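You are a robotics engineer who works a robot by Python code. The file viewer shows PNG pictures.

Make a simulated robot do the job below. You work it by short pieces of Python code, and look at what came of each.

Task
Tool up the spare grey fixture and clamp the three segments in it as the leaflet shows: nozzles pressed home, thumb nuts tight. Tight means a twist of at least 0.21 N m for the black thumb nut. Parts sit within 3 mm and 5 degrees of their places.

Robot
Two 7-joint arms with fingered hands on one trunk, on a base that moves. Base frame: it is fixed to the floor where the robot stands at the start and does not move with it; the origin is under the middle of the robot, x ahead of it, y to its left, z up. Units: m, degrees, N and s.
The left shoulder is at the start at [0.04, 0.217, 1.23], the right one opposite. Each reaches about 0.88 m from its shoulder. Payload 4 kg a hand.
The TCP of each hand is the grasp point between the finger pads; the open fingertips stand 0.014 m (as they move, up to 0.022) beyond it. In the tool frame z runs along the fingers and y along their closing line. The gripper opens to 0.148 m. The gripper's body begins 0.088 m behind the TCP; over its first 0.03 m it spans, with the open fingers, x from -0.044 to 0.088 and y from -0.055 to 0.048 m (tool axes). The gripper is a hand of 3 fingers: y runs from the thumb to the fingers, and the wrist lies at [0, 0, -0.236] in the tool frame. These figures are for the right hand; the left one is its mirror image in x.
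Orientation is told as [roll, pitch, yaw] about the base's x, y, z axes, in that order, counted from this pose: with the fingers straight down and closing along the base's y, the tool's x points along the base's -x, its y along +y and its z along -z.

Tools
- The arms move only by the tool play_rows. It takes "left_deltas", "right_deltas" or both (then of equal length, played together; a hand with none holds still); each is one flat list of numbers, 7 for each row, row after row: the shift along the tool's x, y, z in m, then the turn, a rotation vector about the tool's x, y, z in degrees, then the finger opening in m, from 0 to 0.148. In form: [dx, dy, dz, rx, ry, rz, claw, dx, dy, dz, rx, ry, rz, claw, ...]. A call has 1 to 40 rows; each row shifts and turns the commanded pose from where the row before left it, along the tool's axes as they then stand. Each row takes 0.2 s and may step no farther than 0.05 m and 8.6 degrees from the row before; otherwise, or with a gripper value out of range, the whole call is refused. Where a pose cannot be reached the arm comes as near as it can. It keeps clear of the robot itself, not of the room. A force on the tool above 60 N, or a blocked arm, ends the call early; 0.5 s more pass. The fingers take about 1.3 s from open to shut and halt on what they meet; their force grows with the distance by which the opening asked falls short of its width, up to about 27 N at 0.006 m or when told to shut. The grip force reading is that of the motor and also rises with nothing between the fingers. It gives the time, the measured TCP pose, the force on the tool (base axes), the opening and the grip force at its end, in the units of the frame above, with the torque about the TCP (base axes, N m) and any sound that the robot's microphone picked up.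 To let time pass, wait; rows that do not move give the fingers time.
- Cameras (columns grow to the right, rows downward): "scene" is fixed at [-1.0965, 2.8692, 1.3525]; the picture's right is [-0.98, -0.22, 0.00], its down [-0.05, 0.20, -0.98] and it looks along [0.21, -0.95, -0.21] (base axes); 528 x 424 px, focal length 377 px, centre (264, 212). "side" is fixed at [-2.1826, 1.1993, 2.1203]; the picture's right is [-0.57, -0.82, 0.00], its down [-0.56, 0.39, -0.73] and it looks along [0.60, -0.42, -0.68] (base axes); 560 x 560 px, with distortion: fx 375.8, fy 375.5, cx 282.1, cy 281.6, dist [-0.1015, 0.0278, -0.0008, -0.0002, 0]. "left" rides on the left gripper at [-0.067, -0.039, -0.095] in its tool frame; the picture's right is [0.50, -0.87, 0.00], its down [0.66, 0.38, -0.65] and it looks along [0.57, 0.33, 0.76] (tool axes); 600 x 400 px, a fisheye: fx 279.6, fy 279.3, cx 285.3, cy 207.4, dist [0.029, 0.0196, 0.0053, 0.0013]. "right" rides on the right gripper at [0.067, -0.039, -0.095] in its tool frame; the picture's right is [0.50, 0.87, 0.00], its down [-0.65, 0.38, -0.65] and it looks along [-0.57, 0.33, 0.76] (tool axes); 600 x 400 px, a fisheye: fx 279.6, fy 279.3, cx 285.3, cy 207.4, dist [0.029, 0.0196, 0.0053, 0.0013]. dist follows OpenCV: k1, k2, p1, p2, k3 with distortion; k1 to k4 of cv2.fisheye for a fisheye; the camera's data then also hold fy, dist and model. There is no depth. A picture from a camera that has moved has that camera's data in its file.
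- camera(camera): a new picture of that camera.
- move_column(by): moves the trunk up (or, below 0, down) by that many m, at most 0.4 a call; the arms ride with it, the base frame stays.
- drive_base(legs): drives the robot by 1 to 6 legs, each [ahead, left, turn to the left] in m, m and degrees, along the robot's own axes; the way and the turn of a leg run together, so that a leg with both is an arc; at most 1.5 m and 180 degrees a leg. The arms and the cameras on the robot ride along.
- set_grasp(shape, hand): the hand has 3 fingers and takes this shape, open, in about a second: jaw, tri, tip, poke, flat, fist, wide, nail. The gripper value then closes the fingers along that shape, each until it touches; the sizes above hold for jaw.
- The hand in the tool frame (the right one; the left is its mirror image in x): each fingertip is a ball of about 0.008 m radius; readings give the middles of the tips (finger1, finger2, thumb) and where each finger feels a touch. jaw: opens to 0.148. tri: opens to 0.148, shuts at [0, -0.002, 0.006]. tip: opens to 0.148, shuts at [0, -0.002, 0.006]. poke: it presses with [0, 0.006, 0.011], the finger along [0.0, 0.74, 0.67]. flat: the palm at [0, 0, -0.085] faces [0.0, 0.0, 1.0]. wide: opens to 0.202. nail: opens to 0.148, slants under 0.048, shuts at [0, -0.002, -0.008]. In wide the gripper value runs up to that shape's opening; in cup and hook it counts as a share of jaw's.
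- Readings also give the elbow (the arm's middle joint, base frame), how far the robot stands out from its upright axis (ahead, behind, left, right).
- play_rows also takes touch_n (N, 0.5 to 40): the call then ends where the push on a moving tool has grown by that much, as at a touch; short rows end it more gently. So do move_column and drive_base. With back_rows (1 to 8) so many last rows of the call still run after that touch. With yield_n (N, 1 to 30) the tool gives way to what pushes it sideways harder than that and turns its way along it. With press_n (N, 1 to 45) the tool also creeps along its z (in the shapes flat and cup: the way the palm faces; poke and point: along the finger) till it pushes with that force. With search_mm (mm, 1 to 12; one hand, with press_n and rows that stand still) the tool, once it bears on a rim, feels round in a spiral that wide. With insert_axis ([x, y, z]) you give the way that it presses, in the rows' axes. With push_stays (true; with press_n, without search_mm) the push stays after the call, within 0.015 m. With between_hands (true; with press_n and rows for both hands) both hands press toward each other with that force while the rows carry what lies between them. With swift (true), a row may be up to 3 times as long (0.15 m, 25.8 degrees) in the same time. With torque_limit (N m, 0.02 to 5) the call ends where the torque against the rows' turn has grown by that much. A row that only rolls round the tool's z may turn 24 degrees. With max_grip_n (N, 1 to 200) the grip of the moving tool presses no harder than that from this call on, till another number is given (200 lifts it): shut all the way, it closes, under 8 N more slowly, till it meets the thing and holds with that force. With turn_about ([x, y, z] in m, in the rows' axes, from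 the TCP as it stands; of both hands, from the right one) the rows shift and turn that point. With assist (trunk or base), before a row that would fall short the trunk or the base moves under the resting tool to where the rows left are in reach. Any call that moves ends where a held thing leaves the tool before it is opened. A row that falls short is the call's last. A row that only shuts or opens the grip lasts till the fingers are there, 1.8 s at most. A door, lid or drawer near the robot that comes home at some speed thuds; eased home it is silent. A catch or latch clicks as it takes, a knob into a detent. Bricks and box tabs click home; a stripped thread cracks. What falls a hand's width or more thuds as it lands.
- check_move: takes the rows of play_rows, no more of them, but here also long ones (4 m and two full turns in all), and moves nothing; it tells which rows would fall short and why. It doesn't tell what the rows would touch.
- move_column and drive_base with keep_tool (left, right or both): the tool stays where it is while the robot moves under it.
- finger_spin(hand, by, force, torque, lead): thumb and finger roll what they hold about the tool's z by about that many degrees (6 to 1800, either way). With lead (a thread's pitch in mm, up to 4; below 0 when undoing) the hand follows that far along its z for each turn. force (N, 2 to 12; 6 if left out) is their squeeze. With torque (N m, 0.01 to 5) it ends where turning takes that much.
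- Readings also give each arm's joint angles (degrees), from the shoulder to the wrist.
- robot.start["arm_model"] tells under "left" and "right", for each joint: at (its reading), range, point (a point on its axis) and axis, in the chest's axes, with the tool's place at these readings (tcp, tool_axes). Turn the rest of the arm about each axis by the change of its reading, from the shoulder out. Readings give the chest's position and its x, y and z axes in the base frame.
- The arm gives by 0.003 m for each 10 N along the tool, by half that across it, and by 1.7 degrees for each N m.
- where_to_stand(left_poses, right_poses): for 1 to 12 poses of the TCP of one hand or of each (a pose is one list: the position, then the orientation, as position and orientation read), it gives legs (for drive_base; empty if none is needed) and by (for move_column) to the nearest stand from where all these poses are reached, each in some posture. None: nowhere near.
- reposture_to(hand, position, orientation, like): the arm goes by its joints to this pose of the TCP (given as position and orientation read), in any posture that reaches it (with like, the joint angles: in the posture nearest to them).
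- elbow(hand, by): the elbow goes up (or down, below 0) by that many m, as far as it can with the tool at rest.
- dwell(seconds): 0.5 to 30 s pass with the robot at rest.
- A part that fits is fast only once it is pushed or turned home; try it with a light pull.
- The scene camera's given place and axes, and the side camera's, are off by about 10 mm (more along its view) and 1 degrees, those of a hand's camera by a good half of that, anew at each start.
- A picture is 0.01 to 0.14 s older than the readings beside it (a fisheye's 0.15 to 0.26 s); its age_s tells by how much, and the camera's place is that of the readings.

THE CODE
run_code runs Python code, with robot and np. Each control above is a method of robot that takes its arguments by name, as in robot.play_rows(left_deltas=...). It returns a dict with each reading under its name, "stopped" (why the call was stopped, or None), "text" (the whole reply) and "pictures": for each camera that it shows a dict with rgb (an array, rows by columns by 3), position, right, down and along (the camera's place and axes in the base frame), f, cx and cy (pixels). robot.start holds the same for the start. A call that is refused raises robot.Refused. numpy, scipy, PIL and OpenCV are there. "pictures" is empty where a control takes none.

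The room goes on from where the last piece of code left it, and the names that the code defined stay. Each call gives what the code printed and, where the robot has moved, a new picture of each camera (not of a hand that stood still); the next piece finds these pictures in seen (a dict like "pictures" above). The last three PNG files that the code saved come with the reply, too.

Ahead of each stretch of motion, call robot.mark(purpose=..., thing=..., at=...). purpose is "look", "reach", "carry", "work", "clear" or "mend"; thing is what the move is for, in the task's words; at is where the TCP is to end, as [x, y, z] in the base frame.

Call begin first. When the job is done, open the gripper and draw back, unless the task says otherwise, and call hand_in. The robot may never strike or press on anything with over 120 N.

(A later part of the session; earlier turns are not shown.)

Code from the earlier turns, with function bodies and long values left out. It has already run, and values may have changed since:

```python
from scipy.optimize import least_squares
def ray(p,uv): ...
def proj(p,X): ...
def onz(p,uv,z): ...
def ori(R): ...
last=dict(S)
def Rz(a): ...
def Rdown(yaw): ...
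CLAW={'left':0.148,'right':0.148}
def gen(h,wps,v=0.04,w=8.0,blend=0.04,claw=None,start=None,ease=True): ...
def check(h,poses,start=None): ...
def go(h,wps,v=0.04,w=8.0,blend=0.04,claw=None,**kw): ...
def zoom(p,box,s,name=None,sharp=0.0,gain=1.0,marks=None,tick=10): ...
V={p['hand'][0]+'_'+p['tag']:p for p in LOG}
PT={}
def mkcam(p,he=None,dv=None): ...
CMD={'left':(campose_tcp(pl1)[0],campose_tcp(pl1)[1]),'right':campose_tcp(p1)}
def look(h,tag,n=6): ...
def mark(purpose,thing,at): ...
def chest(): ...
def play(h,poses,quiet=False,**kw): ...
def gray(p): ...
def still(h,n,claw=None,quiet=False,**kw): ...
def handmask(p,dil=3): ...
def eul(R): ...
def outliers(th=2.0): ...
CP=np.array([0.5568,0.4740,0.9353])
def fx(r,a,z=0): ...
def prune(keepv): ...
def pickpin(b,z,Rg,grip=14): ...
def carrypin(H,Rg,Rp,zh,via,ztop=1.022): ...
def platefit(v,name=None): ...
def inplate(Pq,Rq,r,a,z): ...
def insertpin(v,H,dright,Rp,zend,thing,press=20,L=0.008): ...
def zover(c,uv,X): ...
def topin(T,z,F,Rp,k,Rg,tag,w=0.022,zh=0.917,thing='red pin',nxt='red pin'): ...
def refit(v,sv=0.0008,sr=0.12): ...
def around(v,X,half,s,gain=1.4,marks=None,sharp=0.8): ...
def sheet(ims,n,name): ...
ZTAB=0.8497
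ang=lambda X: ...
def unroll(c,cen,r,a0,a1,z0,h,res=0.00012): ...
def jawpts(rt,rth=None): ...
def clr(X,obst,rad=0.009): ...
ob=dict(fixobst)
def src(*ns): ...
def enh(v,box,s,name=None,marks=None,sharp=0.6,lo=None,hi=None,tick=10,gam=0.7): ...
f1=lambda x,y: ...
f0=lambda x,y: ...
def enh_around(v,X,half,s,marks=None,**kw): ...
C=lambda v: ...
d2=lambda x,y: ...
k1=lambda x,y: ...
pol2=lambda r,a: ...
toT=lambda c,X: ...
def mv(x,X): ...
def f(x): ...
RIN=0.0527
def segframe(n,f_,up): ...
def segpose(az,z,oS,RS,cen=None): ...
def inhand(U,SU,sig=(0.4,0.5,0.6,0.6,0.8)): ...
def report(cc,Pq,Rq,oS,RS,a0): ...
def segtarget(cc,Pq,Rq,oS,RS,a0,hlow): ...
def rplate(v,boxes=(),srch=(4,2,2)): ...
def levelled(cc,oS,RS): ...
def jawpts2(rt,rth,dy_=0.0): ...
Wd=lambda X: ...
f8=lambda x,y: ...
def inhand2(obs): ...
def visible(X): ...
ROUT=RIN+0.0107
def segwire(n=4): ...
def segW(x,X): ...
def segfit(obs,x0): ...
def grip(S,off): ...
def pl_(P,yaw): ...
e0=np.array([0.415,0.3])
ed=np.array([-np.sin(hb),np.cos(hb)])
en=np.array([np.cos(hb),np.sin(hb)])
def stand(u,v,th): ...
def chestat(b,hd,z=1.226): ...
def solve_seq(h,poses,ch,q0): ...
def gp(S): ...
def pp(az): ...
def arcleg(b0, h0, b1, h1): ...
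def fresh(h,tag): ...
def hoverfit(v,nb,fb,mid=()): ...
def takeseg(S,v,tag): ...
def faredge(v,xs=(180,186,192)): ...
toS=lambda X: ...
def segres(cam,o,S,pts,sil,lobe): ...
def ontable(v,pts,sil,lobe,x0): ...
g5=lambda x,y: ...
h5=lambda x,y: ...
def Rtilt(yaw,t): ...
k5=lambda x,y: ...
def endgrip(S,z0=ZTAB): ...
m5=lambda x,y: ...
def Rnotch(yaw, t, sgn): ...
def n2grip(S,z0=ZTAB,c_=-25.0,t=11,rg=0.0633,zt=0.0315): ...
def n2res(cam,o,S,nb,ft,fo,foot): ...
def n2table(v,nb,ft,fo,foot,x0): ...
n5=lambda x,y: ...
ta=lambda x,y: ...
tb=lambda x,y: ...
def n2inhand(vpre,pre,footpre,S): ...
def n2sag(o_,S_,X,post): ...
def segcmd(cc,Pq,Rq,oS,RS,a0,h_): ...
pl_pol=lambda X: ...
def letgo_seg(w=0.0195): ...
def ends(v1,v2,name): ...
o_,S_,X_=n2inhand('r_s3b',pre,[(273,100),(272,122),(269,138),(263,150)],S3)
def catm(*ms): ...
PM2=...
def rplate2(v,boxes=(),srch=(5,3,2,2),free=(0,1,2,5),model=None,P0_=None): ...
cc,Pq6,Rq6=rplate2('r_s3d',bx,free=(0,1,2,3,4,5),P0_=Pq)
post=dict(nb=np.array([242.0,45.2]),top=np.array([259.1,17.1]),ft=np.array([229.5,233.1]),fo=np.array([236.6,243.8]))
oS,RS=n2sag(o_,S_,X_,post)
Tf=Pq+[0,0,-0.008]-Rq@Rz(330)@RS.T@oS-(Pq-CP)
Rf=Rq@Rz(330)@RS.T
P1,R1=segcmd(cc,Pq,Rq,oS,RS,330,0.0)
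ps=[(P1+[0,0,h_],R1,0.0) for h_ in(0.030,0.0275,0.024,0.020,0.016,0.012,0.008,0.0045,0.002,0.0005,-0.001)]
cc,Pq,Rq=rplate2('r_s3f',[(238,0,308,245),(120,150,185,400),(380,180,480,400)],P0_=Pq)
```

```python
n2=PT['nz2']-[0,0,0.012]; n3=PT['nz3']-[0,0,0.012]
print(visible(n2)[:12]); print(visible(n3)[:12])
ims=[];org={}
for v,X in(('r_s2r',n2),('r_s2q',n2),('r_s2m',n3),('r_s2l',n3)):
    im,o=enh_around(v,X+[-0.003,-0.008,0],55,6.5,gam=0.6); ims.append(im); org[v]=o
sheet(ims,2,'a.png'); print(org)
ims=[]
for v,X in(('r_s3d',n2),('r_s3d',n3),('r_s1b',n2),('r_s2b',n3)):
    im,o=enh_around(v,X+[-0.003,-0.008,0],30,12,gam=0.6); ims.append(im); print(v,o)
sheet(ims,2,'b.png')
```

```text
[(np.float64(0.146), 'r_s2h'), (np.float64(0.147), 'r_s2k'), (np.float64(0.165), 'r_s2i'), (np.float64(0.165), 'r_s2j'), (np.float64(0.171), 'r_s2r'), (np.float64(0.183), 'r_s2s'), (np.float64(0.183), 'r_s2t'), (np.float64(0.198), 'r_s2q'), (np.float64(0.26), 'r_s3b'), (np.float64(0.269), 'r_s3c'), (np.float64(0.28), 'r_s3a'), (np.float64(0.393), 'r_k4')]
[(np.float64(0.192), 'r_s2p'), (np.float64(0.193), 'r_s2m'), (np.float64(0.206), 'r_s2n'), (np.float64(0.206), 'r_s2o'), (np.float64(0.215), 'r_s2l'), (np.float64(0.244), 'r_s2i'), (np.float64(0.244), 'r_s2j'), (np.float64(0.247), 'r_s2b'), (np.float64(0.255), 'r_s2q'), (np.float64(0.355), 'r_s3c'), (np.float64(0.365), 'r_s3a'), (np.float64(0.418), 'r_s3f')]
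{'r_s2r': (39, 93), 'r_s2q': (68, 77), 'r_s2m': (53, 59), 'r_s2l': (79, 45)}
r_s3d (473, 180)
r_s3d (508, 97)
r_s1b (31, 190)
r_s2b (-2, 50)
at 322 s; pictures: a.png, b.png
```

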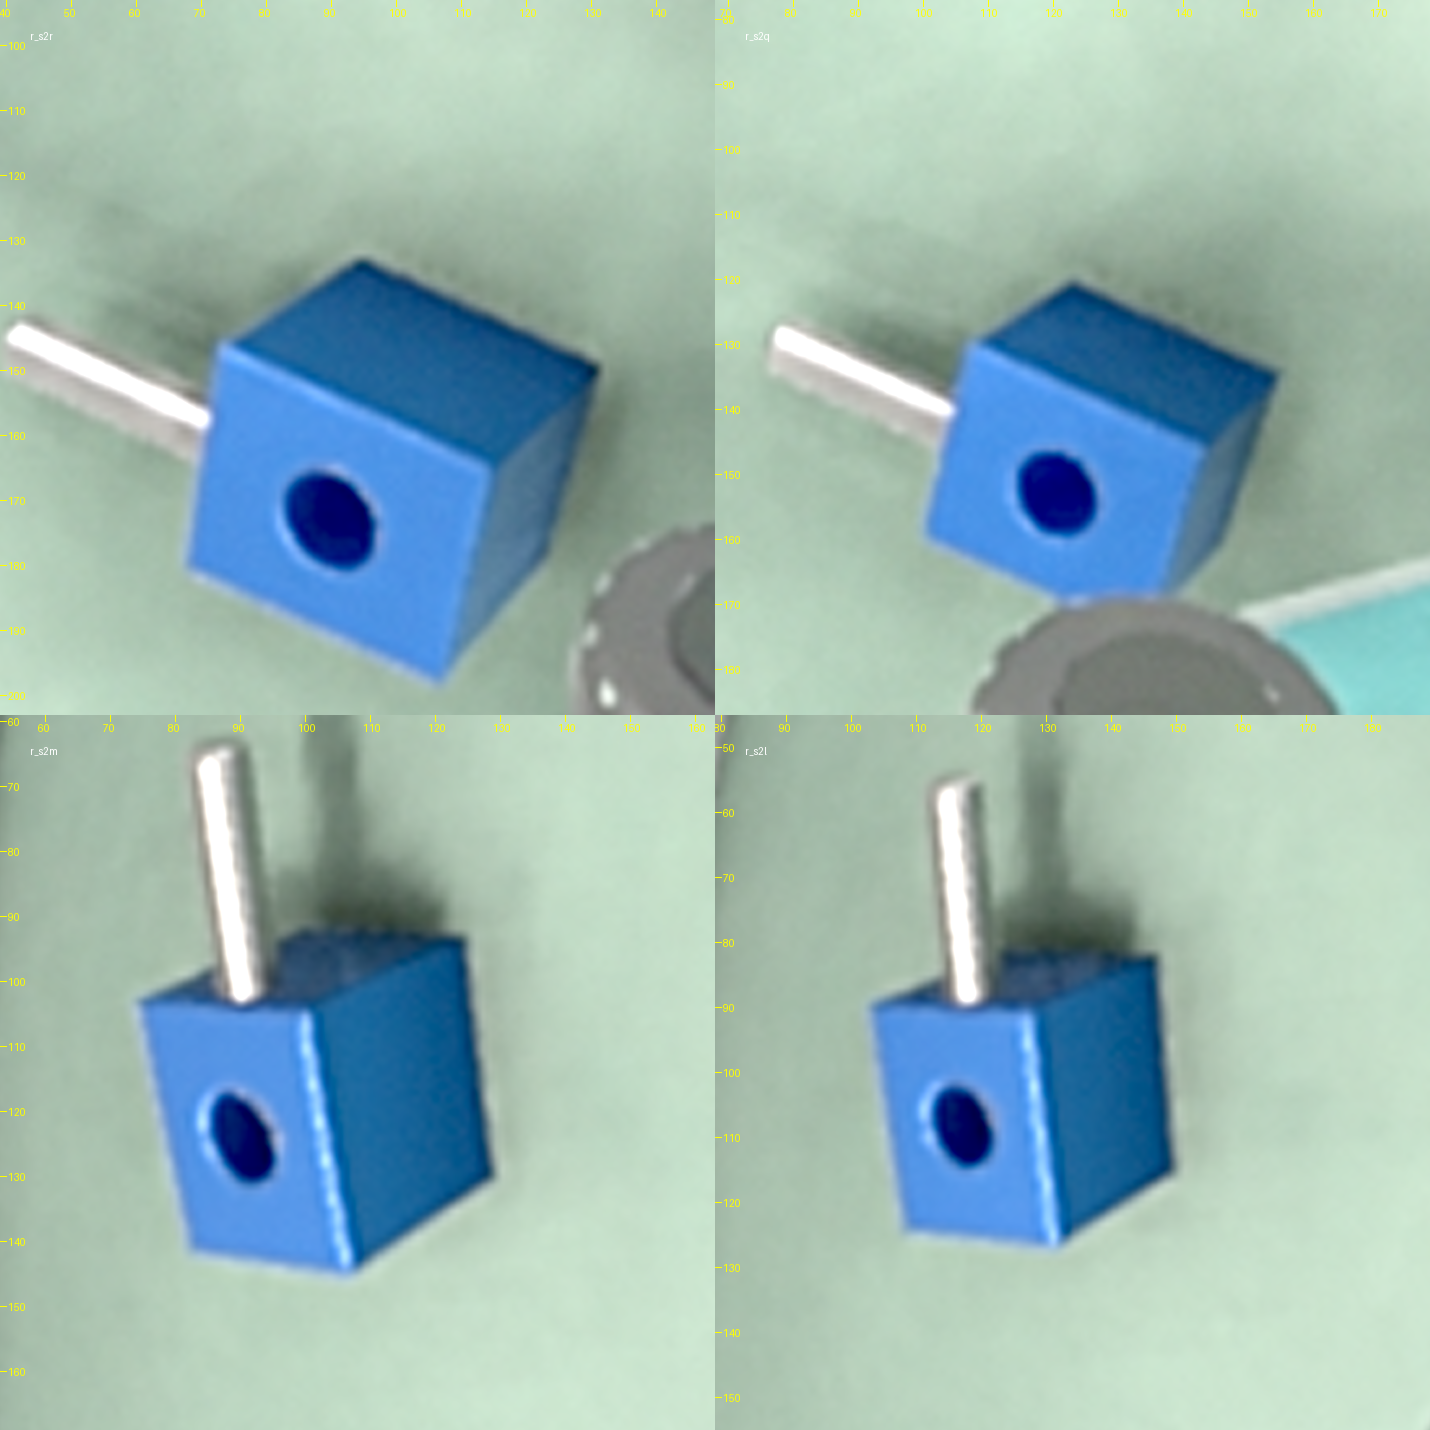

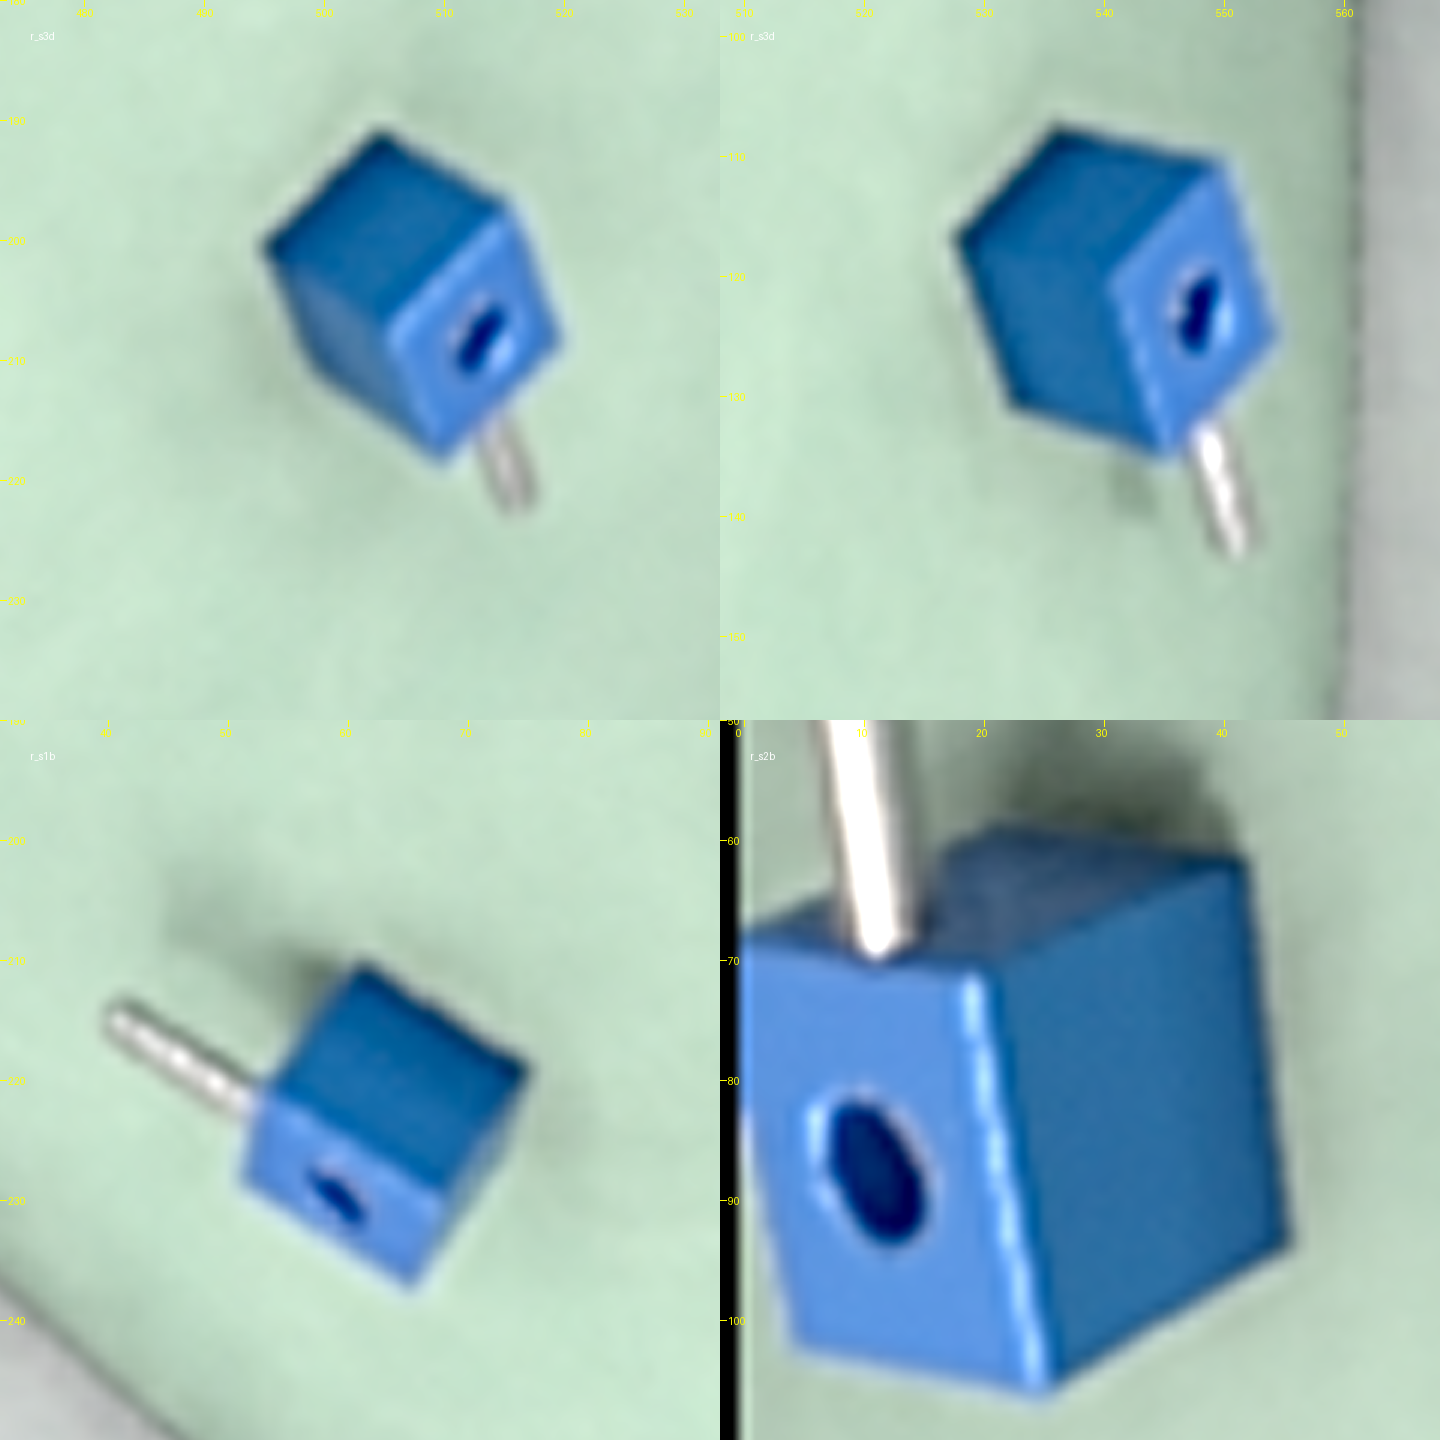

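```python
def pk(o,s,off,pts): return [np.array([o[0]+(x-off[0])/s,o[1]+(y-off[1])/s]) for x,y in pts]
NO=[('nz2','r_s2r',pk((39,93),6.5,(0,0),[(218,345),(495,465),(441,686),(186,568),(362,258),(602,368),(548,553),(329,521),(12,345)])),
('nz2','r_s2q',pk((68,77),6.5,(715,0),[(968,342),(1209,447),(923,535),(1074,281),(1280,375),(1056,493),(775,348)])),
('nz3','r_s2m',pk((53,59),6.5,(0,715),[(137,1001),(312,1008),(352,1277),(190,1250),(300,930),(467,938),(494,1177),(241,1138),(220,748)])),
('nz3','r_s2l',pk((79,45),6.5,(715,715),[(870,1003),(1035,1008),(1060,1249),(905,1230),(1158,956),(1175,1170),(962,1126),(956,783)])),
('nz2','r_s3d',pk((473,180),12,(0,0),[(507,200),(563,345),(441,465),(385,335),(381,127),(260,248),(483,340),(520,510)])),
('nz3','r_s3d',pk((508,97),12,(720,0),[(1222,158),(1282,335),(1168,462),(1108,282),(1057,122),(950,238),(1010,405),(1200,313),(1243,553)])),
('nz2','r_s1b',pk((31,190),12,(0,720),[(363,960),(533,1067),(413,1293),(240,1182),(338,1197),(108,1010)]))]
def nzpts(m_):
    L,W_,H,hx,tl,th=m_
    return np.array([[sx*L/2-hx,sy*W_/2,z] for z in(0,H) for sx in(1,-1) for sy in(1,-1)]+[[0,0,H],[tl,0,th]])
def nzW(x,X): return np.array(X)@Rz(x[2]).T+[x[0],x[1],ZTAB]
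def fres(y,assign=None):
    m_=y[:6]; ps_={'nz2':y[6:9],'nz3':y[9:12]}; out=[]; A=[]
    for i,(k,v,uvs) in enumerate(NO):
        dv=y[12+3*i:15+3*i]; pr=proj(NC[i],nzW(ps_[k],nzpts(m_))+dv); u=np.array(uvs)
        if assign is None:
            sh=u[-2]-pr[8]; a=[int(np.argmin(np.linalg.norm(pr[:8]+sh-q_,axis=1))) for q_ in u[:-2]]+[8,9]; A.append(a)
        else: a=assign[i]
        out+=[((pr[a]-u)/0.4).ravel(),dv/0.0012]
    return A if assign is None else np.concatenate(out)
NC=[C(v) for k,v,u in NO]
y=np.r_[0.024,0.022,0.024,0,0.036,0.018,0.898,0.275,-80,0.947,0.388,-80,np.zeros(3*len(NO))]
for it in range(3):
    A=fres(y); so=least_squares(fres,y,args=(A,),x_scale=np.r_[[1e-3]*8,1,1e-3,1e-3,1,[1e-3]*(3*len(NO))],loss='soft_l1'); y=so.x
print(np.round(y[:6]*1000,2),y[6:9],y[9:12],np.sqrt(np.mean(so.fun**2)),np.round(y[12:].reshape(-1,3)*1000,1))
NZM=y[:6]; NZ={'nz2':y[6:9],'nz3':y[9:12]}
c=C('r_s2r'); print('hole dia',[np.linalg.norm(onz(c,a,ZTAB+NZM[2])-onz(c,b,ZTAB+NZM[2])) for a,b in (pk((39,93),6.5,(0,0),[(284,510),(376,532)]),pk((39,93),6.5,(0,0),[(322,470),(338,572)]),pk((39,93),6.5,(0,0),[(273,505),(384,535)]))])
print('tube dia',np.linalg.norm(np.subtract(*[ray(c,q_) for q_ in pk((39,93),6.5,(0,0),[(128,365),(105,420)])]))*np.linalg.norm(c['position']-nzW(NZ['nz2'],[0.025,0,NZM[5]])))
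```

```text
[25.66 21.77 23.08  0.06 35.22 19.31] [  0.8993   0.2759 -57.3573] [  0.9494   0.3872 -58.027 ] 0.8672112873312819 [[-0.4  0.6  0.3]
 [-0.6  0.8 -0.2]
 [-0.6 -0.1 -0.7]
 [-0.4 -0.3 -0.5]
 [ 1.1 -0.3  1.9]
 [ 1.3  0.5  1.7]
 [ 0.1 -1.2 -0.5]]
hole dia [np.float64(0.008814750554696292), np.float64(0.009207777930323745), np.float64(0.010637066521325797)]
tube dia 0.005007621896029615
at 322 s; pictures: none, as the robot has not moved
```

```python
c=C('r_s2l'); print('bench back edge u',[round(float((onz(c,uv,ZTAB)[:2]-e0)@en),3) for uv in((76,100),(72,150),(74,220))],'nz3 u',(NZ['nz3'][:2]-e0)@en)
P,R=CMD['right']; ctr=np.r_[Pq[:2],0]
def about(a,dz,w_): return (ctr+Rz(-a)@(P-ctr)+[0,0,dz],Rz(-a)@R,w_)
mark('carry','segment',P-[0,0,0.0015])
play('right',[(P-[0,0,0.0015],R,0.0)])
r=still('right',1)
mark('clear','segment',(P[0],P[1],1.02))
ps=[about(0.8,-0.0012,0.0),about(3.5,-0.0005,0.0175),about(4.5,0.001,0.0175),about(4.5,0.005,0.0175),about(4.5,0.013,0.0175),about(4.5,0.025,0.0175)]
def nzgrip(x): return np.r_[np.array(x[:2])-pol2(0.002,x[2]),ZTAB+0.024],Rdown(x[2]-90)
G,Rg=nzgrip(NZ['nz3'])
ps+=gen('right',[(np.r_[ps[-1][0][:2],1.03],ps[-1][1],0.0175),((0.78,0.41,1.03),Rg,0.04),(G+[-0.03,0,0.135],Rg,0.045)],v=0.04,blend=[0.025,0.06],start=ps[-1][:2])
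rr=check('right',ps)
solve_seq('right',[('hov',G+[0,0,0.04],Rg),('nz3',G,Rg),('st1',np.r_[ob['st1'][0][:2],0.96],Rdown(189)),('st1h',np.r_[ob['st1'][0][:2],1.025],Rdown(189)),('nz2',*nzgrip(NZ['nz2']))],(chest()[0]-[0,0,0.10],chest()[1]),[70,70,-90,50,-110,90,-98])
```

```text
bench back edge u [0.6, 0.6, 0.596] nz3 u 0.541454984392794
t=322.6 right pos=[0.6046, 0.4298, 0.9653] ori=[-2.0, 17.0, -132.7] F=[0.0, -0.6, -1.5] T=[0.01, -0.02, -0.01] w=0.0128 g=27.3 | stopped: None | J [85.8, 64.4, -117.6, 138.0, -158.4, 84.5, -14.2] 
   right_touch: [-, -, [0.0005, -0.0105, 0.0059]] 
   right joints allow a turn about the tool's z of: [200.0, -170.0]
t=322.9 right pos=[0.6045, 0.4297, 0.9652] ori=[-2.0, 17.1, -132.7] F=[0.0, -0.1, -0.5] T=[0.01, 0.01, 0.02] w=0.0128 g=26.5 | stopped: None | J [85.8, 64.4, -117.6, 138.0, -158.5, 84.6, -14.2] 
   right_mean force: [0.12, -0.23, -0.4] 
   right_touch: [-, -, [0.0001, -0.0098, 0.005]] 
   right joints allow a turn about the tool's z of: [200.0, -170.0]
every row is in reach
right fingertips at the last pose, as now bent (base frame): [[0.923, 0.387, 1.009], [0.914, 0.382, 1.009], [0.909, 0.401, 1.007]]
hov    [  82   63  -92   50 -116   96 -101] err 0.0 elbow [0.75 0.2  1.19]
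nz3    [  78   61  -95   47 -110   89 -100] err 0.0 elbow [0.75 0.21 1.18]
st1    [  96   40 -103  110 -118   95    5] err 0.0 elbow [0.71 0.34 1.25]
st1h   [ 104   40 -102  110 -112  101    2] err 0.0 elbow [0.71 0.33 1.29]
nz2    [  69   83  -87   79 -114   85  -88] err 0.0 elbow [0.74 0.07 1.2 ]
at 323 s; pictures: scene, side
```

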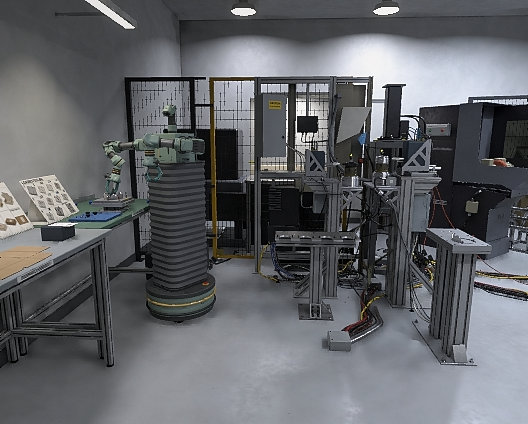

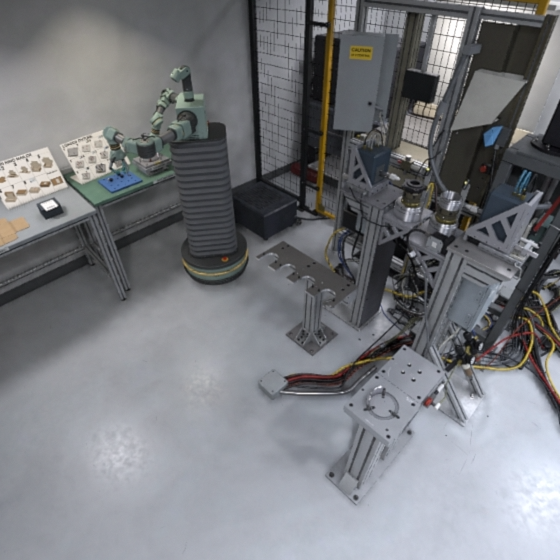

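```python
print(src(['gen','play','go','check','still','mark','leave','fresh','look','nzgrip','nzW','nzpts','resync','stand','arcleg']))
print(len(ps))
for p in ps: print(np.round(p[0],4), np.round(ori(p[1]),1), p[2] if len(p)>2 else None)
print(CMD, CLAW)
```

```text
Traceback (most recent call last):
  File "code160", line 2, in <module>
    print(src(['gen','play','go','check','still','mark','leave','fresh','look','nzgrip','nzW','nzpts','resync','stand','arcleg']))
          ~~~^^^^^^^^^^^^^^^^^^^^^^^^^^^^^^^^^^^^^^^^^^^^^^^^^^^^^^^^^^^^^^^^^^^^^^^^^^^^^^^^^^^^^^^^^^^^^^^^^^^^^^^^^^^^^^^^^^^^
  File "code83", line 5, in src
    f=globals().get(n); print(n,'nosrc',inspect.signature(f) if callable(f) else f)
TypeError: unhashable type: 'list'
at 323 s; pictures: none, as the robot has not moved
```

```python
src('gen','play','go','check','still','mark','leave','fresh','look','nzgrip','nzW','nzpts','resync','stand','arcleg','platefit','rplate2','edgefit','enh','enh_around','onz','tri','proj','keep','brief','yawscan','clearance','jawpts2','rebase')
print(len(ps))
for p in ps: print(p if not isinstance(p,tuple) else (np.round(p[0],4), np.round(ori(p[1]),1), p[2:] ))
print(CMD, CLAW)
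```

```text
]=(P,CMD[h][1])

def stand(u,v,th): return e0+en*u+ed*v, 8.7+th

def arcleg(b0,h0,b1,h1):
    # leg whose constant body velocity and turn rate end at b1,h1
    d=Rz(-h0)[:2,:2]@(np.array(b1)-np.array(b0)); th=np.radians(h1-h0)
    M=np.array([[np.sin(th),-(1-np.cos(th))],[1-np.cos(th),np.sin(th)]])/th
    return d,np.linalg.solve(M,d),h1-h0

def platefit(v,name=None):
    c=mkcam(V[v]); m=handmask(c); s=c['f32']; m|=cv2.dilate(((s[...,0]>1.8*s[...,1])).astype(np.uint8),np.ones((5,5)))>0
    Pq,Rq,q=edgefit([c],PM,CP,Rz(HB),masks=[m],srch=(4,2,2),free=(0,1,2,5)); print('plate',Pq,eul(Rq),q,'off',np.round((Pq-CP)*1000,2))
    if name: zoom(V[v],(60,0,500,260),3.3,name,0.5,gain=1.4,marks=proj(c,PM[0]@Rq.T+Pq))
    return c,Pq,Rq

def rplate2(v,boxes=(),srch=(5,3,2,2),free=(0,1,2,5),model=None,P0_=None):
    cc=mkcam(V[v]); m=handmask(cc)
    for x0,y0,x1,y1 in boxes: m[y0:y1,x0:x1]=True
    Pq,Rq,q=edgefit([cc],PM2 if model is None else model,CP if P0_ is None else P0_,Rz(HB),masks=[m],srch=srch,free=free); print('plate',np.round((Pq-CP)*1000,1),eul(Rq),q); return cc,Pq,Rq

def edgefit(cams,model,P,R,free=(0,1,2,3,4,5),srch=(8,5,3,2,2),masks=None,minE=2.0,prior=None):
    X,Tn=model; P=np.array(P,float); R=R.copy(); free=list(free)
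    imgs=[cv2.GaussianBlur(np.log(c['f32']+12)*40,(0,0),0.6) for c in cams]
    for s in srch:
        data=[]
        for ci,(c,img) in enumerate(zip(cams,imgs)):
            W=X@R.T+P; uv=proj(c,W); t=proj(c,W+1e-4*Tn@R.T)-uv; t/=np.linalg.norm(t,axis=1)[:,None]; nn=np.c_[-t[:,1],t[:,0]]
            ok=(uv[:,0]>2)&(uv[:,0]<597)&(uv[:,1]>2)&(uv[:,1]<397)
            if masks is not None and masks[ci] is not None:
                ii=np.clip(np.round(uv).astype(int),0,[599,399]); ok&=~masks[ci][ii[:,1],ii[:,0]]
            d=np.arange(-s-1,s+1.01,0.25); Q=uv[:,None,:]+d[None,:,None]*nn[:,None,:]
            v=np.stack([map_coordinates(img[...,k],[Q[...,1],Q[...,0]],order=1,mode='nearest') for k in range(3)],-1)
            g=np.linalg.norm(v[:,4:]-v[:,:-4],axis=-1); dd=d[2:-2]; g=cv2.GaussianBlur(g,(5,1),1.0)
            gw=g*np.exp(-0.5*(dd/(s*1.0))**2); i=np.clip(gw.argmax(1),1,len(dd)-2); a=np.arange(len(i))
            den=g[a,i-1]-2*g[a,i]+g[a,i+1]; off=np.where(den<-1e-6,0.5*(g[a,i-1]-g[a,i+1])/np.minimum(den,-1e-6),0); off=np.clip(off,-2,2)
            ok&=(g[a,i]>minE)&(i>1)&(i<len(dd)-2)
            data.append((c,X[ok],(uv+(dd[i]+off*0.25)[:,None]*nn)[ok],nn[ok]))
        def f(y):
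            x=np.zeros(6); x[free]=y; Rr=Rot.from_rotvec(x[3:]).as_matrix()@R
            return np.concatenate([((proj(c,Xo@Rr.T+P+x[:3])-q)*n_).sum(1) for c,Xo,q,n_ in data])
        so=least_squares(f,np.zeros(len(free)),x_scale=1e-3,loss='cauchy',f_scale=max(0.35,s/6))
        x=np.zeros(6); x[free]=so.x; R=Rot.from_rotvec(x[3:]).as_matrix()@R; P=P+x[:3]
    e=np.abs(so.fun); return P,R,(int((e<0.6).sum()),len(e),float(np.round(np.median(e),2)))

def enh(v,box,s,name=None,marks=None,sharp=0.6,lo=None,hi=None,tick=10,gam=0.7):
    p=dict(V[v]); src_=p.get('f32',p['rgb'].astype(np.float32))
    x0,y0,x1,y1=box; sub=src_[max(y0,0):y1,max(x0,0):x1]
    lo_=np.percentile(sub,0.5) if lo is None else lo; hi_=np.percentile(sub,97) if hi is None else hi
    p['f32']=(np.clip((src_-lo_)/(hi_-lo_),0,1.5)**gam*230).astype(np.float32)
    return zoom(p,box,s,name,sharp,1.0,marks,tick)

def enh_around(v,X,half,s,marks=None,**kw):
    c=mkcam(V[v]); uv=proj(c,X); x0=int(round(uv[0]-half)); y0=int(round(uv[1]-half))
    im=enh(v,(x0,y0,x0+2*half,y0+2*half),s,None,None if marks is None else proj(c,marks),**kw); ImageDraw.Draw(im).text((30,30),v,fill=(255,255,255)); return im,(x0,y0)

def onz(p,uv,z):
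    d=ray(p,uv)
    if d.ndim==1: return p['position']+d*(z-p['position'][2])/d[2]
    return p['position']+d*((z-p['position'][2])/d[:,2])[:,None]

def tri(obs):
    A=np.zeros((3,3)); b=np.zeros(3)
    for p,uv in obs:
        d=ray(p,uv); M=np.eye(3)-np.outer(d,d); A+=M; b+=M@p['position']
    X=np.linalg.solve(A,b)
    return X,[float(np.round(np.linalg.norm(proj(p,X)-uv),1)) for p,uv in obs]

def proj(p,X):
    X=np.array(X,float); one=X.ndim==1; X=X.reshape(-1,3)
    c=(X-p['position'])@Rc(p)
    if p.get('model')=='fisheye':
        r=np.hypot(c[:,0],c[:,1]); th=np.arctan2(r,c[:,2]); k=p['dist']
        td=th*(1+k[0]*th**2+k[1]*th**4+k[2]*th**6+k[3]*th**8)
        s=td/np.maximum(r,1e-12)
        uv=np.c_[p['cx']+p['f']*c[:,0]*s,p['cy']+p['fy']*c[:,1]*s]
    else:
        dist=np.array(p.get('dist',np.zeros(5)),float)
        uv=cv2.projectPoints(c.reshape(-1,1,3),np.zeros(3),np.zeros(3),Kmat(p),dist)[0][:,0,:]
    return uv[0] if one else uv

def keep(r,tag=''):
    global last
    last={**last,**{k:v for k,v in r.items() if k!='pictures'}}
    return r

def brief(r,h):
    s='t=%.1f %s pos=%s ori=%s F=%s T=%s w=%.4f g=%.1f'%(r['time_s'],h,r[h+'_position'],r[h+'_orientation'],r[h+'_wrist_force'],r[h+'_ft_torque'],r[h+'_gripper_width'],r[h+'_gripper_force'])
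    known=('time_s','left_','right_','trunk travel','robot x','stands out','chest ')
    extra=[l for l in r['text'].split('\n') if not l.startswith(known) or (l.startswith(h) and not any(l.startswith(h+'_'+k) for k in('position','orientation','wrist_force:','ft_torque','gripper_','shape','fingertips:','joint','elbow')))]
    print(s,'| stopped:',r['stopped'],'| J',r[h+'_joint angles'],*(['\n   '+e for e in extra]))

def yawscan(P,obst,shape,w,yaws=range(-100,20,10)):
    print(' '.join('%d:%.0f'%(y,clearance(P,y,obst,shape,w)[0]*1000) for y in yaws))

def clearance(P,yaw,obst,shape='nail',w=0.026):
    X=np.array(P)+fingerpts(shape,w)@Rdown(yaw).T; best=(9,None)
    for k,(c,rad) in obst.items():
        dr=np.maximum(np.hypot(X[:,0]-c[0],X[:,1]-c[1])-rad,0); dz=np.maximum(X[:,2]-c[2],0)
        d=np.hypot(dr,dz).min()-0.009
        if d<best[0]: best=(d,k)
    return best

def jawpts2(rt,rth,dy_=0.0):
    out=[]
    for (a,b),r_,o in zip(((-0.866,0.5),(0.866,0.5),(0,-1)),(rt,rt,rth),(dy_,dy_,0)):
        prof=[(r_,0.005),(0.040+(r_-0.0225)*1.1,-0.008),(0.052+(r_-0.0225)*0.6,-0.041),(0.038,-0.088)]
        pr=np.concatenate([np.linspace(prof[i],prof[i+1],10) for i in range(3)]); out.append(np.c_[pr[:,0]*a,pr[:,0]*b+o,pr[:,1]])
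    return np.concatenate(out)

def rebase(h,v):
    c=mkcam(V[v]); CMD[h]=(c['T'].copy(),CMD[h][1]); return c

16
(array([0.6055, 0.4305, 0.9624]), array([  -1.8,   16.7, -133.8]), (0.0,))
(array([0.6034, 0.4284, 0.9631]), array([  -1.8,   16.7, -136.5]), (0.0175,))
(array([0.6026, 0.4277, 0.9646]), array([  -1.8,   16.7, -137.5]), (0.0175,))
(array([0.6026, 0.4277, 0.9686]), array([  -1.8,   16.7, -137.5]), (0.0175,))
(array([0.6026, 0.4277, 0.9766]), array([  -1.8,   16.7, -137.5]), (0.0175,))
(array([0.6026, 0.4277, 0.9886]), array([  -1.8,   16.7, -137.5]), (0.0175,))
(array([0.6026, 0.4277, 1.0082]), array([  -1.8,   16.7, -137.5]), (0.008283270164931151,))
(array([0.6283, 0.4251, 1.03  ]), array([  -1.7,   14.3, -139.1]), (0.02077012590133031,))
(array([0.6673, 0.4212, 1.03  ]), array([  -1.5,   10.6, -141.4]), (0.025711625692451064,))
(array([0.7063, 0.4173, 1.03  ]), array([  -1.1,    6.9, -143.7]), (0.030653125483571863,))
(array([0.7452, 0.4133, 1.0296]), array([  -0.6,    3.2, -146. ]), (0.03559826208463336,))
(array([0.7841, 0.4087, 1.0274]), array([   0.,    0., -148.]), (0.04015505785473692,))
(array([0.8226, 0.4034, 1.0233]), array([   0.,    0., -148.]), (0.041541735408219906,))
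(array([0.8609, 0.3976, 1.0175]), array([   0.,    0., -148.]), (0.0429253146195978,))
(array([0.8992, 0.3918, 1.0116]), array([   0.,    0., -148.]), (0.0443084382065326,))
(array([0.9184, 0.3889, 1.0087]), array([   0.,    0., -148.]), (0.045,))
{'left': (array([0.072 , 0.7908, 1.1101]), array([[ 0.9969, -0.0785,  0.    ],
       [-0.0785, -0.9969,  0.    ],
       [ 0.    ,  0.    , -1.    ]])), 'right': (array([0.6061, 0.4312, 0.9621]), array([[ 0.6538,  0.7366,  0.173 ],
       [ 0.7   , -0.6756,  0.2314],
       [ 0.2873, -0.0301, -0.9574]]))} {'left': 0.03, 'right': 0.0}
at 323 s; pictures: none, as the robot has not moved
```

```python
mark('clear','third segment',ps[5][0])
r=play('right',ps[:6],quiet=True)
print(r['stopped'], r['right_wrist_force'])
if not r['stopped']:
    G,Rg=nzgrip(NZ['nz3'])
    mark('reach','blue nozzle',G)
    r=play('right',ps[6:])
    fresh('right','n3a')
```

```text
None [-0.5, 0.6, -0.8]
t=327.8 right pos=[0.9169, 0.389, 1.0116] ori=[-0.2, 0.7, -147.5] F=[-0.6, 0.0, -0.8] T=[0.01, 0.0, 0.02] w=0.0446 g=0.1 | stopped: None | J [96.2, 67.9, -115.2, 65.7, -104.6, 86.1, -88.4] 
   right joints allow a turn about the tool's z of: [260.0, -80.0]
 look n3a cam-cmd mm [-0.92  0.34  2.11] deg [ 0.51 -0.29  0.45] | read-cmd [-1.86  0.33  3.3 ] [ 0.54 -0.49  0.53]
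at 328 s; pictures: scene, right, side
```

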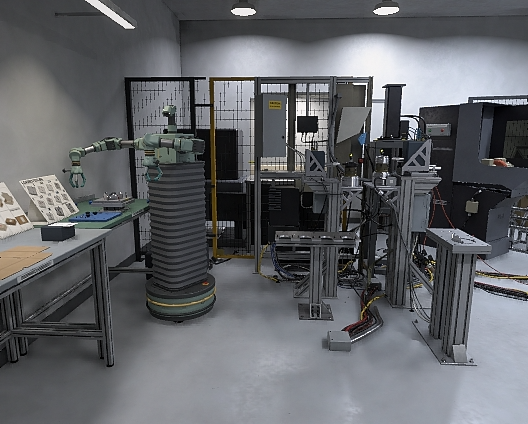

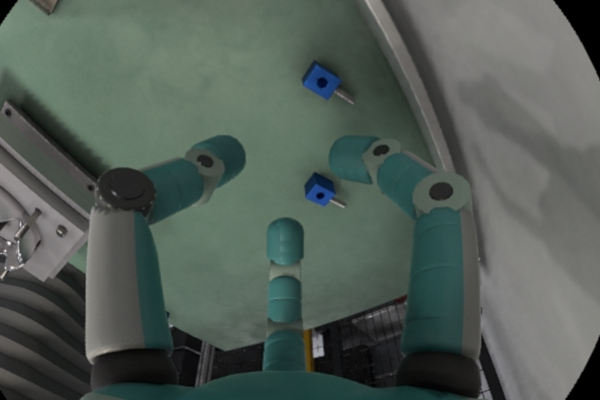

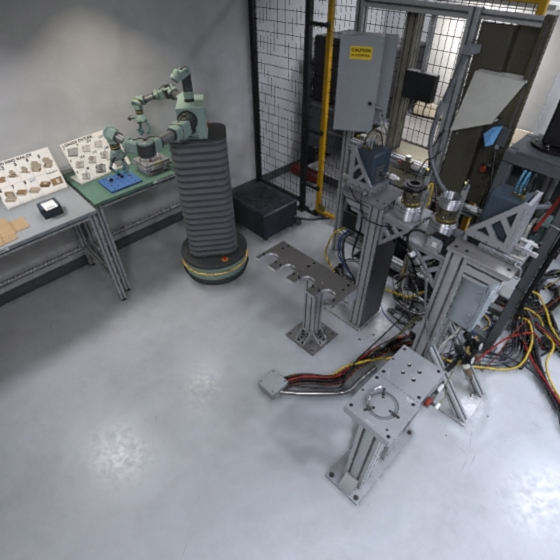

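```python
c=mkcam(V['r_n3a'])
ims=[]
for k in ('nz3','nz2'):
    X=nzW(NZ[k],nzpts(NZM))
    im,o=enh_around('r_n3a',X.mean(0),35,10,marks=X); ims.append(im); print(k,o)
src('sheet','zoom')
sheet(ims,'a.png') 
print(c['T'],last['chest position'] if 'chest position' in last else [k for k in last])
```

```text
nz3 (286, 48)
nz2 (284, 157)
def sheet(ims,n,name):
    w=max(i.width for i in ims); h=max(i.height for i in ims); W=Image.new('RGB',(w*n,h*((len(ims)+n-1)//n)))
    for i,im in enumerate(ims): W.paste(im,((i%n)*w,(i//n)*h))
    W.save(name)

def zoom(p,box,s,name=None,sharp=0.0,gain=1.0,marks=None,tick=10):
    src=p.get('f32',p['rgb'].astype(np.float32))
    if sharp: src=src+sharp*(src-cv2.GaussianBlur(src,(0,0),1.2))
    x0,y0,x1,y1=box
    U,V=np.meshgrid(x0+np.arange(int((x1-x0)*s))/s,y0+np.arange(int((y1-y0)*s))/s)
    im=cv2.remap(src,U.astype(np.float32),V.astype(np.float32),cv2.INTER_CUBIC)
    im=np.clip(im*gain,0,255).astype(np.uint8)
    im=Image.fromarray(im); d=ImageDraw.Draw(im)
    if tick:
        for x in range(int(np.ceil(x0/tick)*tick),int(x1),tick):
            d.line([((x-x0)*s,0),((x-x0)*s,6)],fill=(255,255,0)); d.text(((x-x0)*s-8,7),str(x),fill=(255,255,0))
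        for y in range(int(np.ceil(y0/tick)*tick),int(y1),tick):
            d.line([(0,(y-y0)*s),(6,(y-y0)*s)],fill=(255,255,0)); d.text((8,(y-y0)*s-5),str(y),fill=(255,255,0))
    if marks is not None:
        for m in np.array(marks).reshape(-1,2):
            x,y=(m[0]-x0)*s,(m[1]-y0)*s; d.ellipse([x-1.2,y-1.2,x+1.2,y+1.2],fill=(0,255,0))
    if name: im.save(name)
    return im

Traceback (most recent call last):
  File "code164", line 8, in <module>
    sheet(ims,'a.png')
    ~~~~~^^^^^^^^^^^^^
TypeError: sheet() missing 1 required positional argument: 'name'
at 328 s; pictures: none, as the robot has not moved
```

```python
sheet(ims,2,'a.png') 
print(c['T'],[ (k,last[k]) for k in last if 'chest' in k or 'trunk' in k])
```

```text
[0.9176 0.3891 1.0102] [('trunk travel left (down, up)', [-0.49, 0.016]), ('chest position', [0.1741, 0.2327, 1.3186]), ('chest axes', [[0.4466, 0.8947, -0.004], [-0.8947, 0.4466, 0.0006], [0.0023, 0.0033, 1.0]])]
at 328 s; pictures: a.png
```

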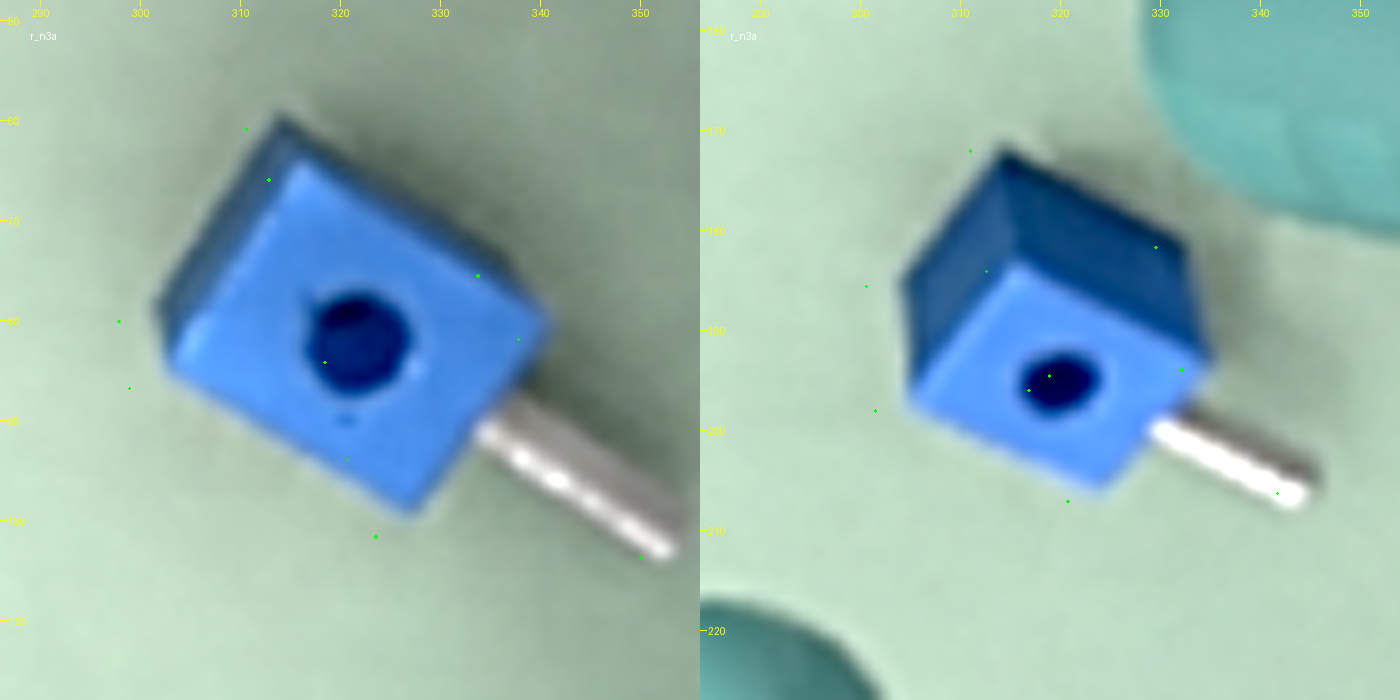

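```python
V['scene_n']=robot.camera(camera='scene')['pictures']['scene']; V['side_n']=robot.camera(camera='side')['pictures']['side']
def wl(u,z,vs): return np.array([np.r_[e0+en*u+ed*v,z] for v in vs])
vs=np.linspace(-2.5,2.5,60)
mk=np.concatenate([wl(u,0,vs) for u in (0.6,0.7)])
zoom(V['scene_n'],(0,150,260,400),4,'a.png',0.5,1.3,marks=proj(V['scene_n'],mk))
zoom(V['side_n'],(0,120,300,340),4,'b.png',0.5,1.3,marks=proj(V['side_n'],mk))
zoom(V['r_n3a'],(330,0,600,400),3,'c.png',0.5,1.3,marks=proj(c,np.concatenate([wl(0.6,ZTAB,np.linspace(-1,1,120))])))
print(e0,en,ed)
```

```text
[0.415 0.3  ] [0.9885 0.1513] [-0.1513  0.9885]
at 328 s; pictures: a.png, b.png, c.png
```

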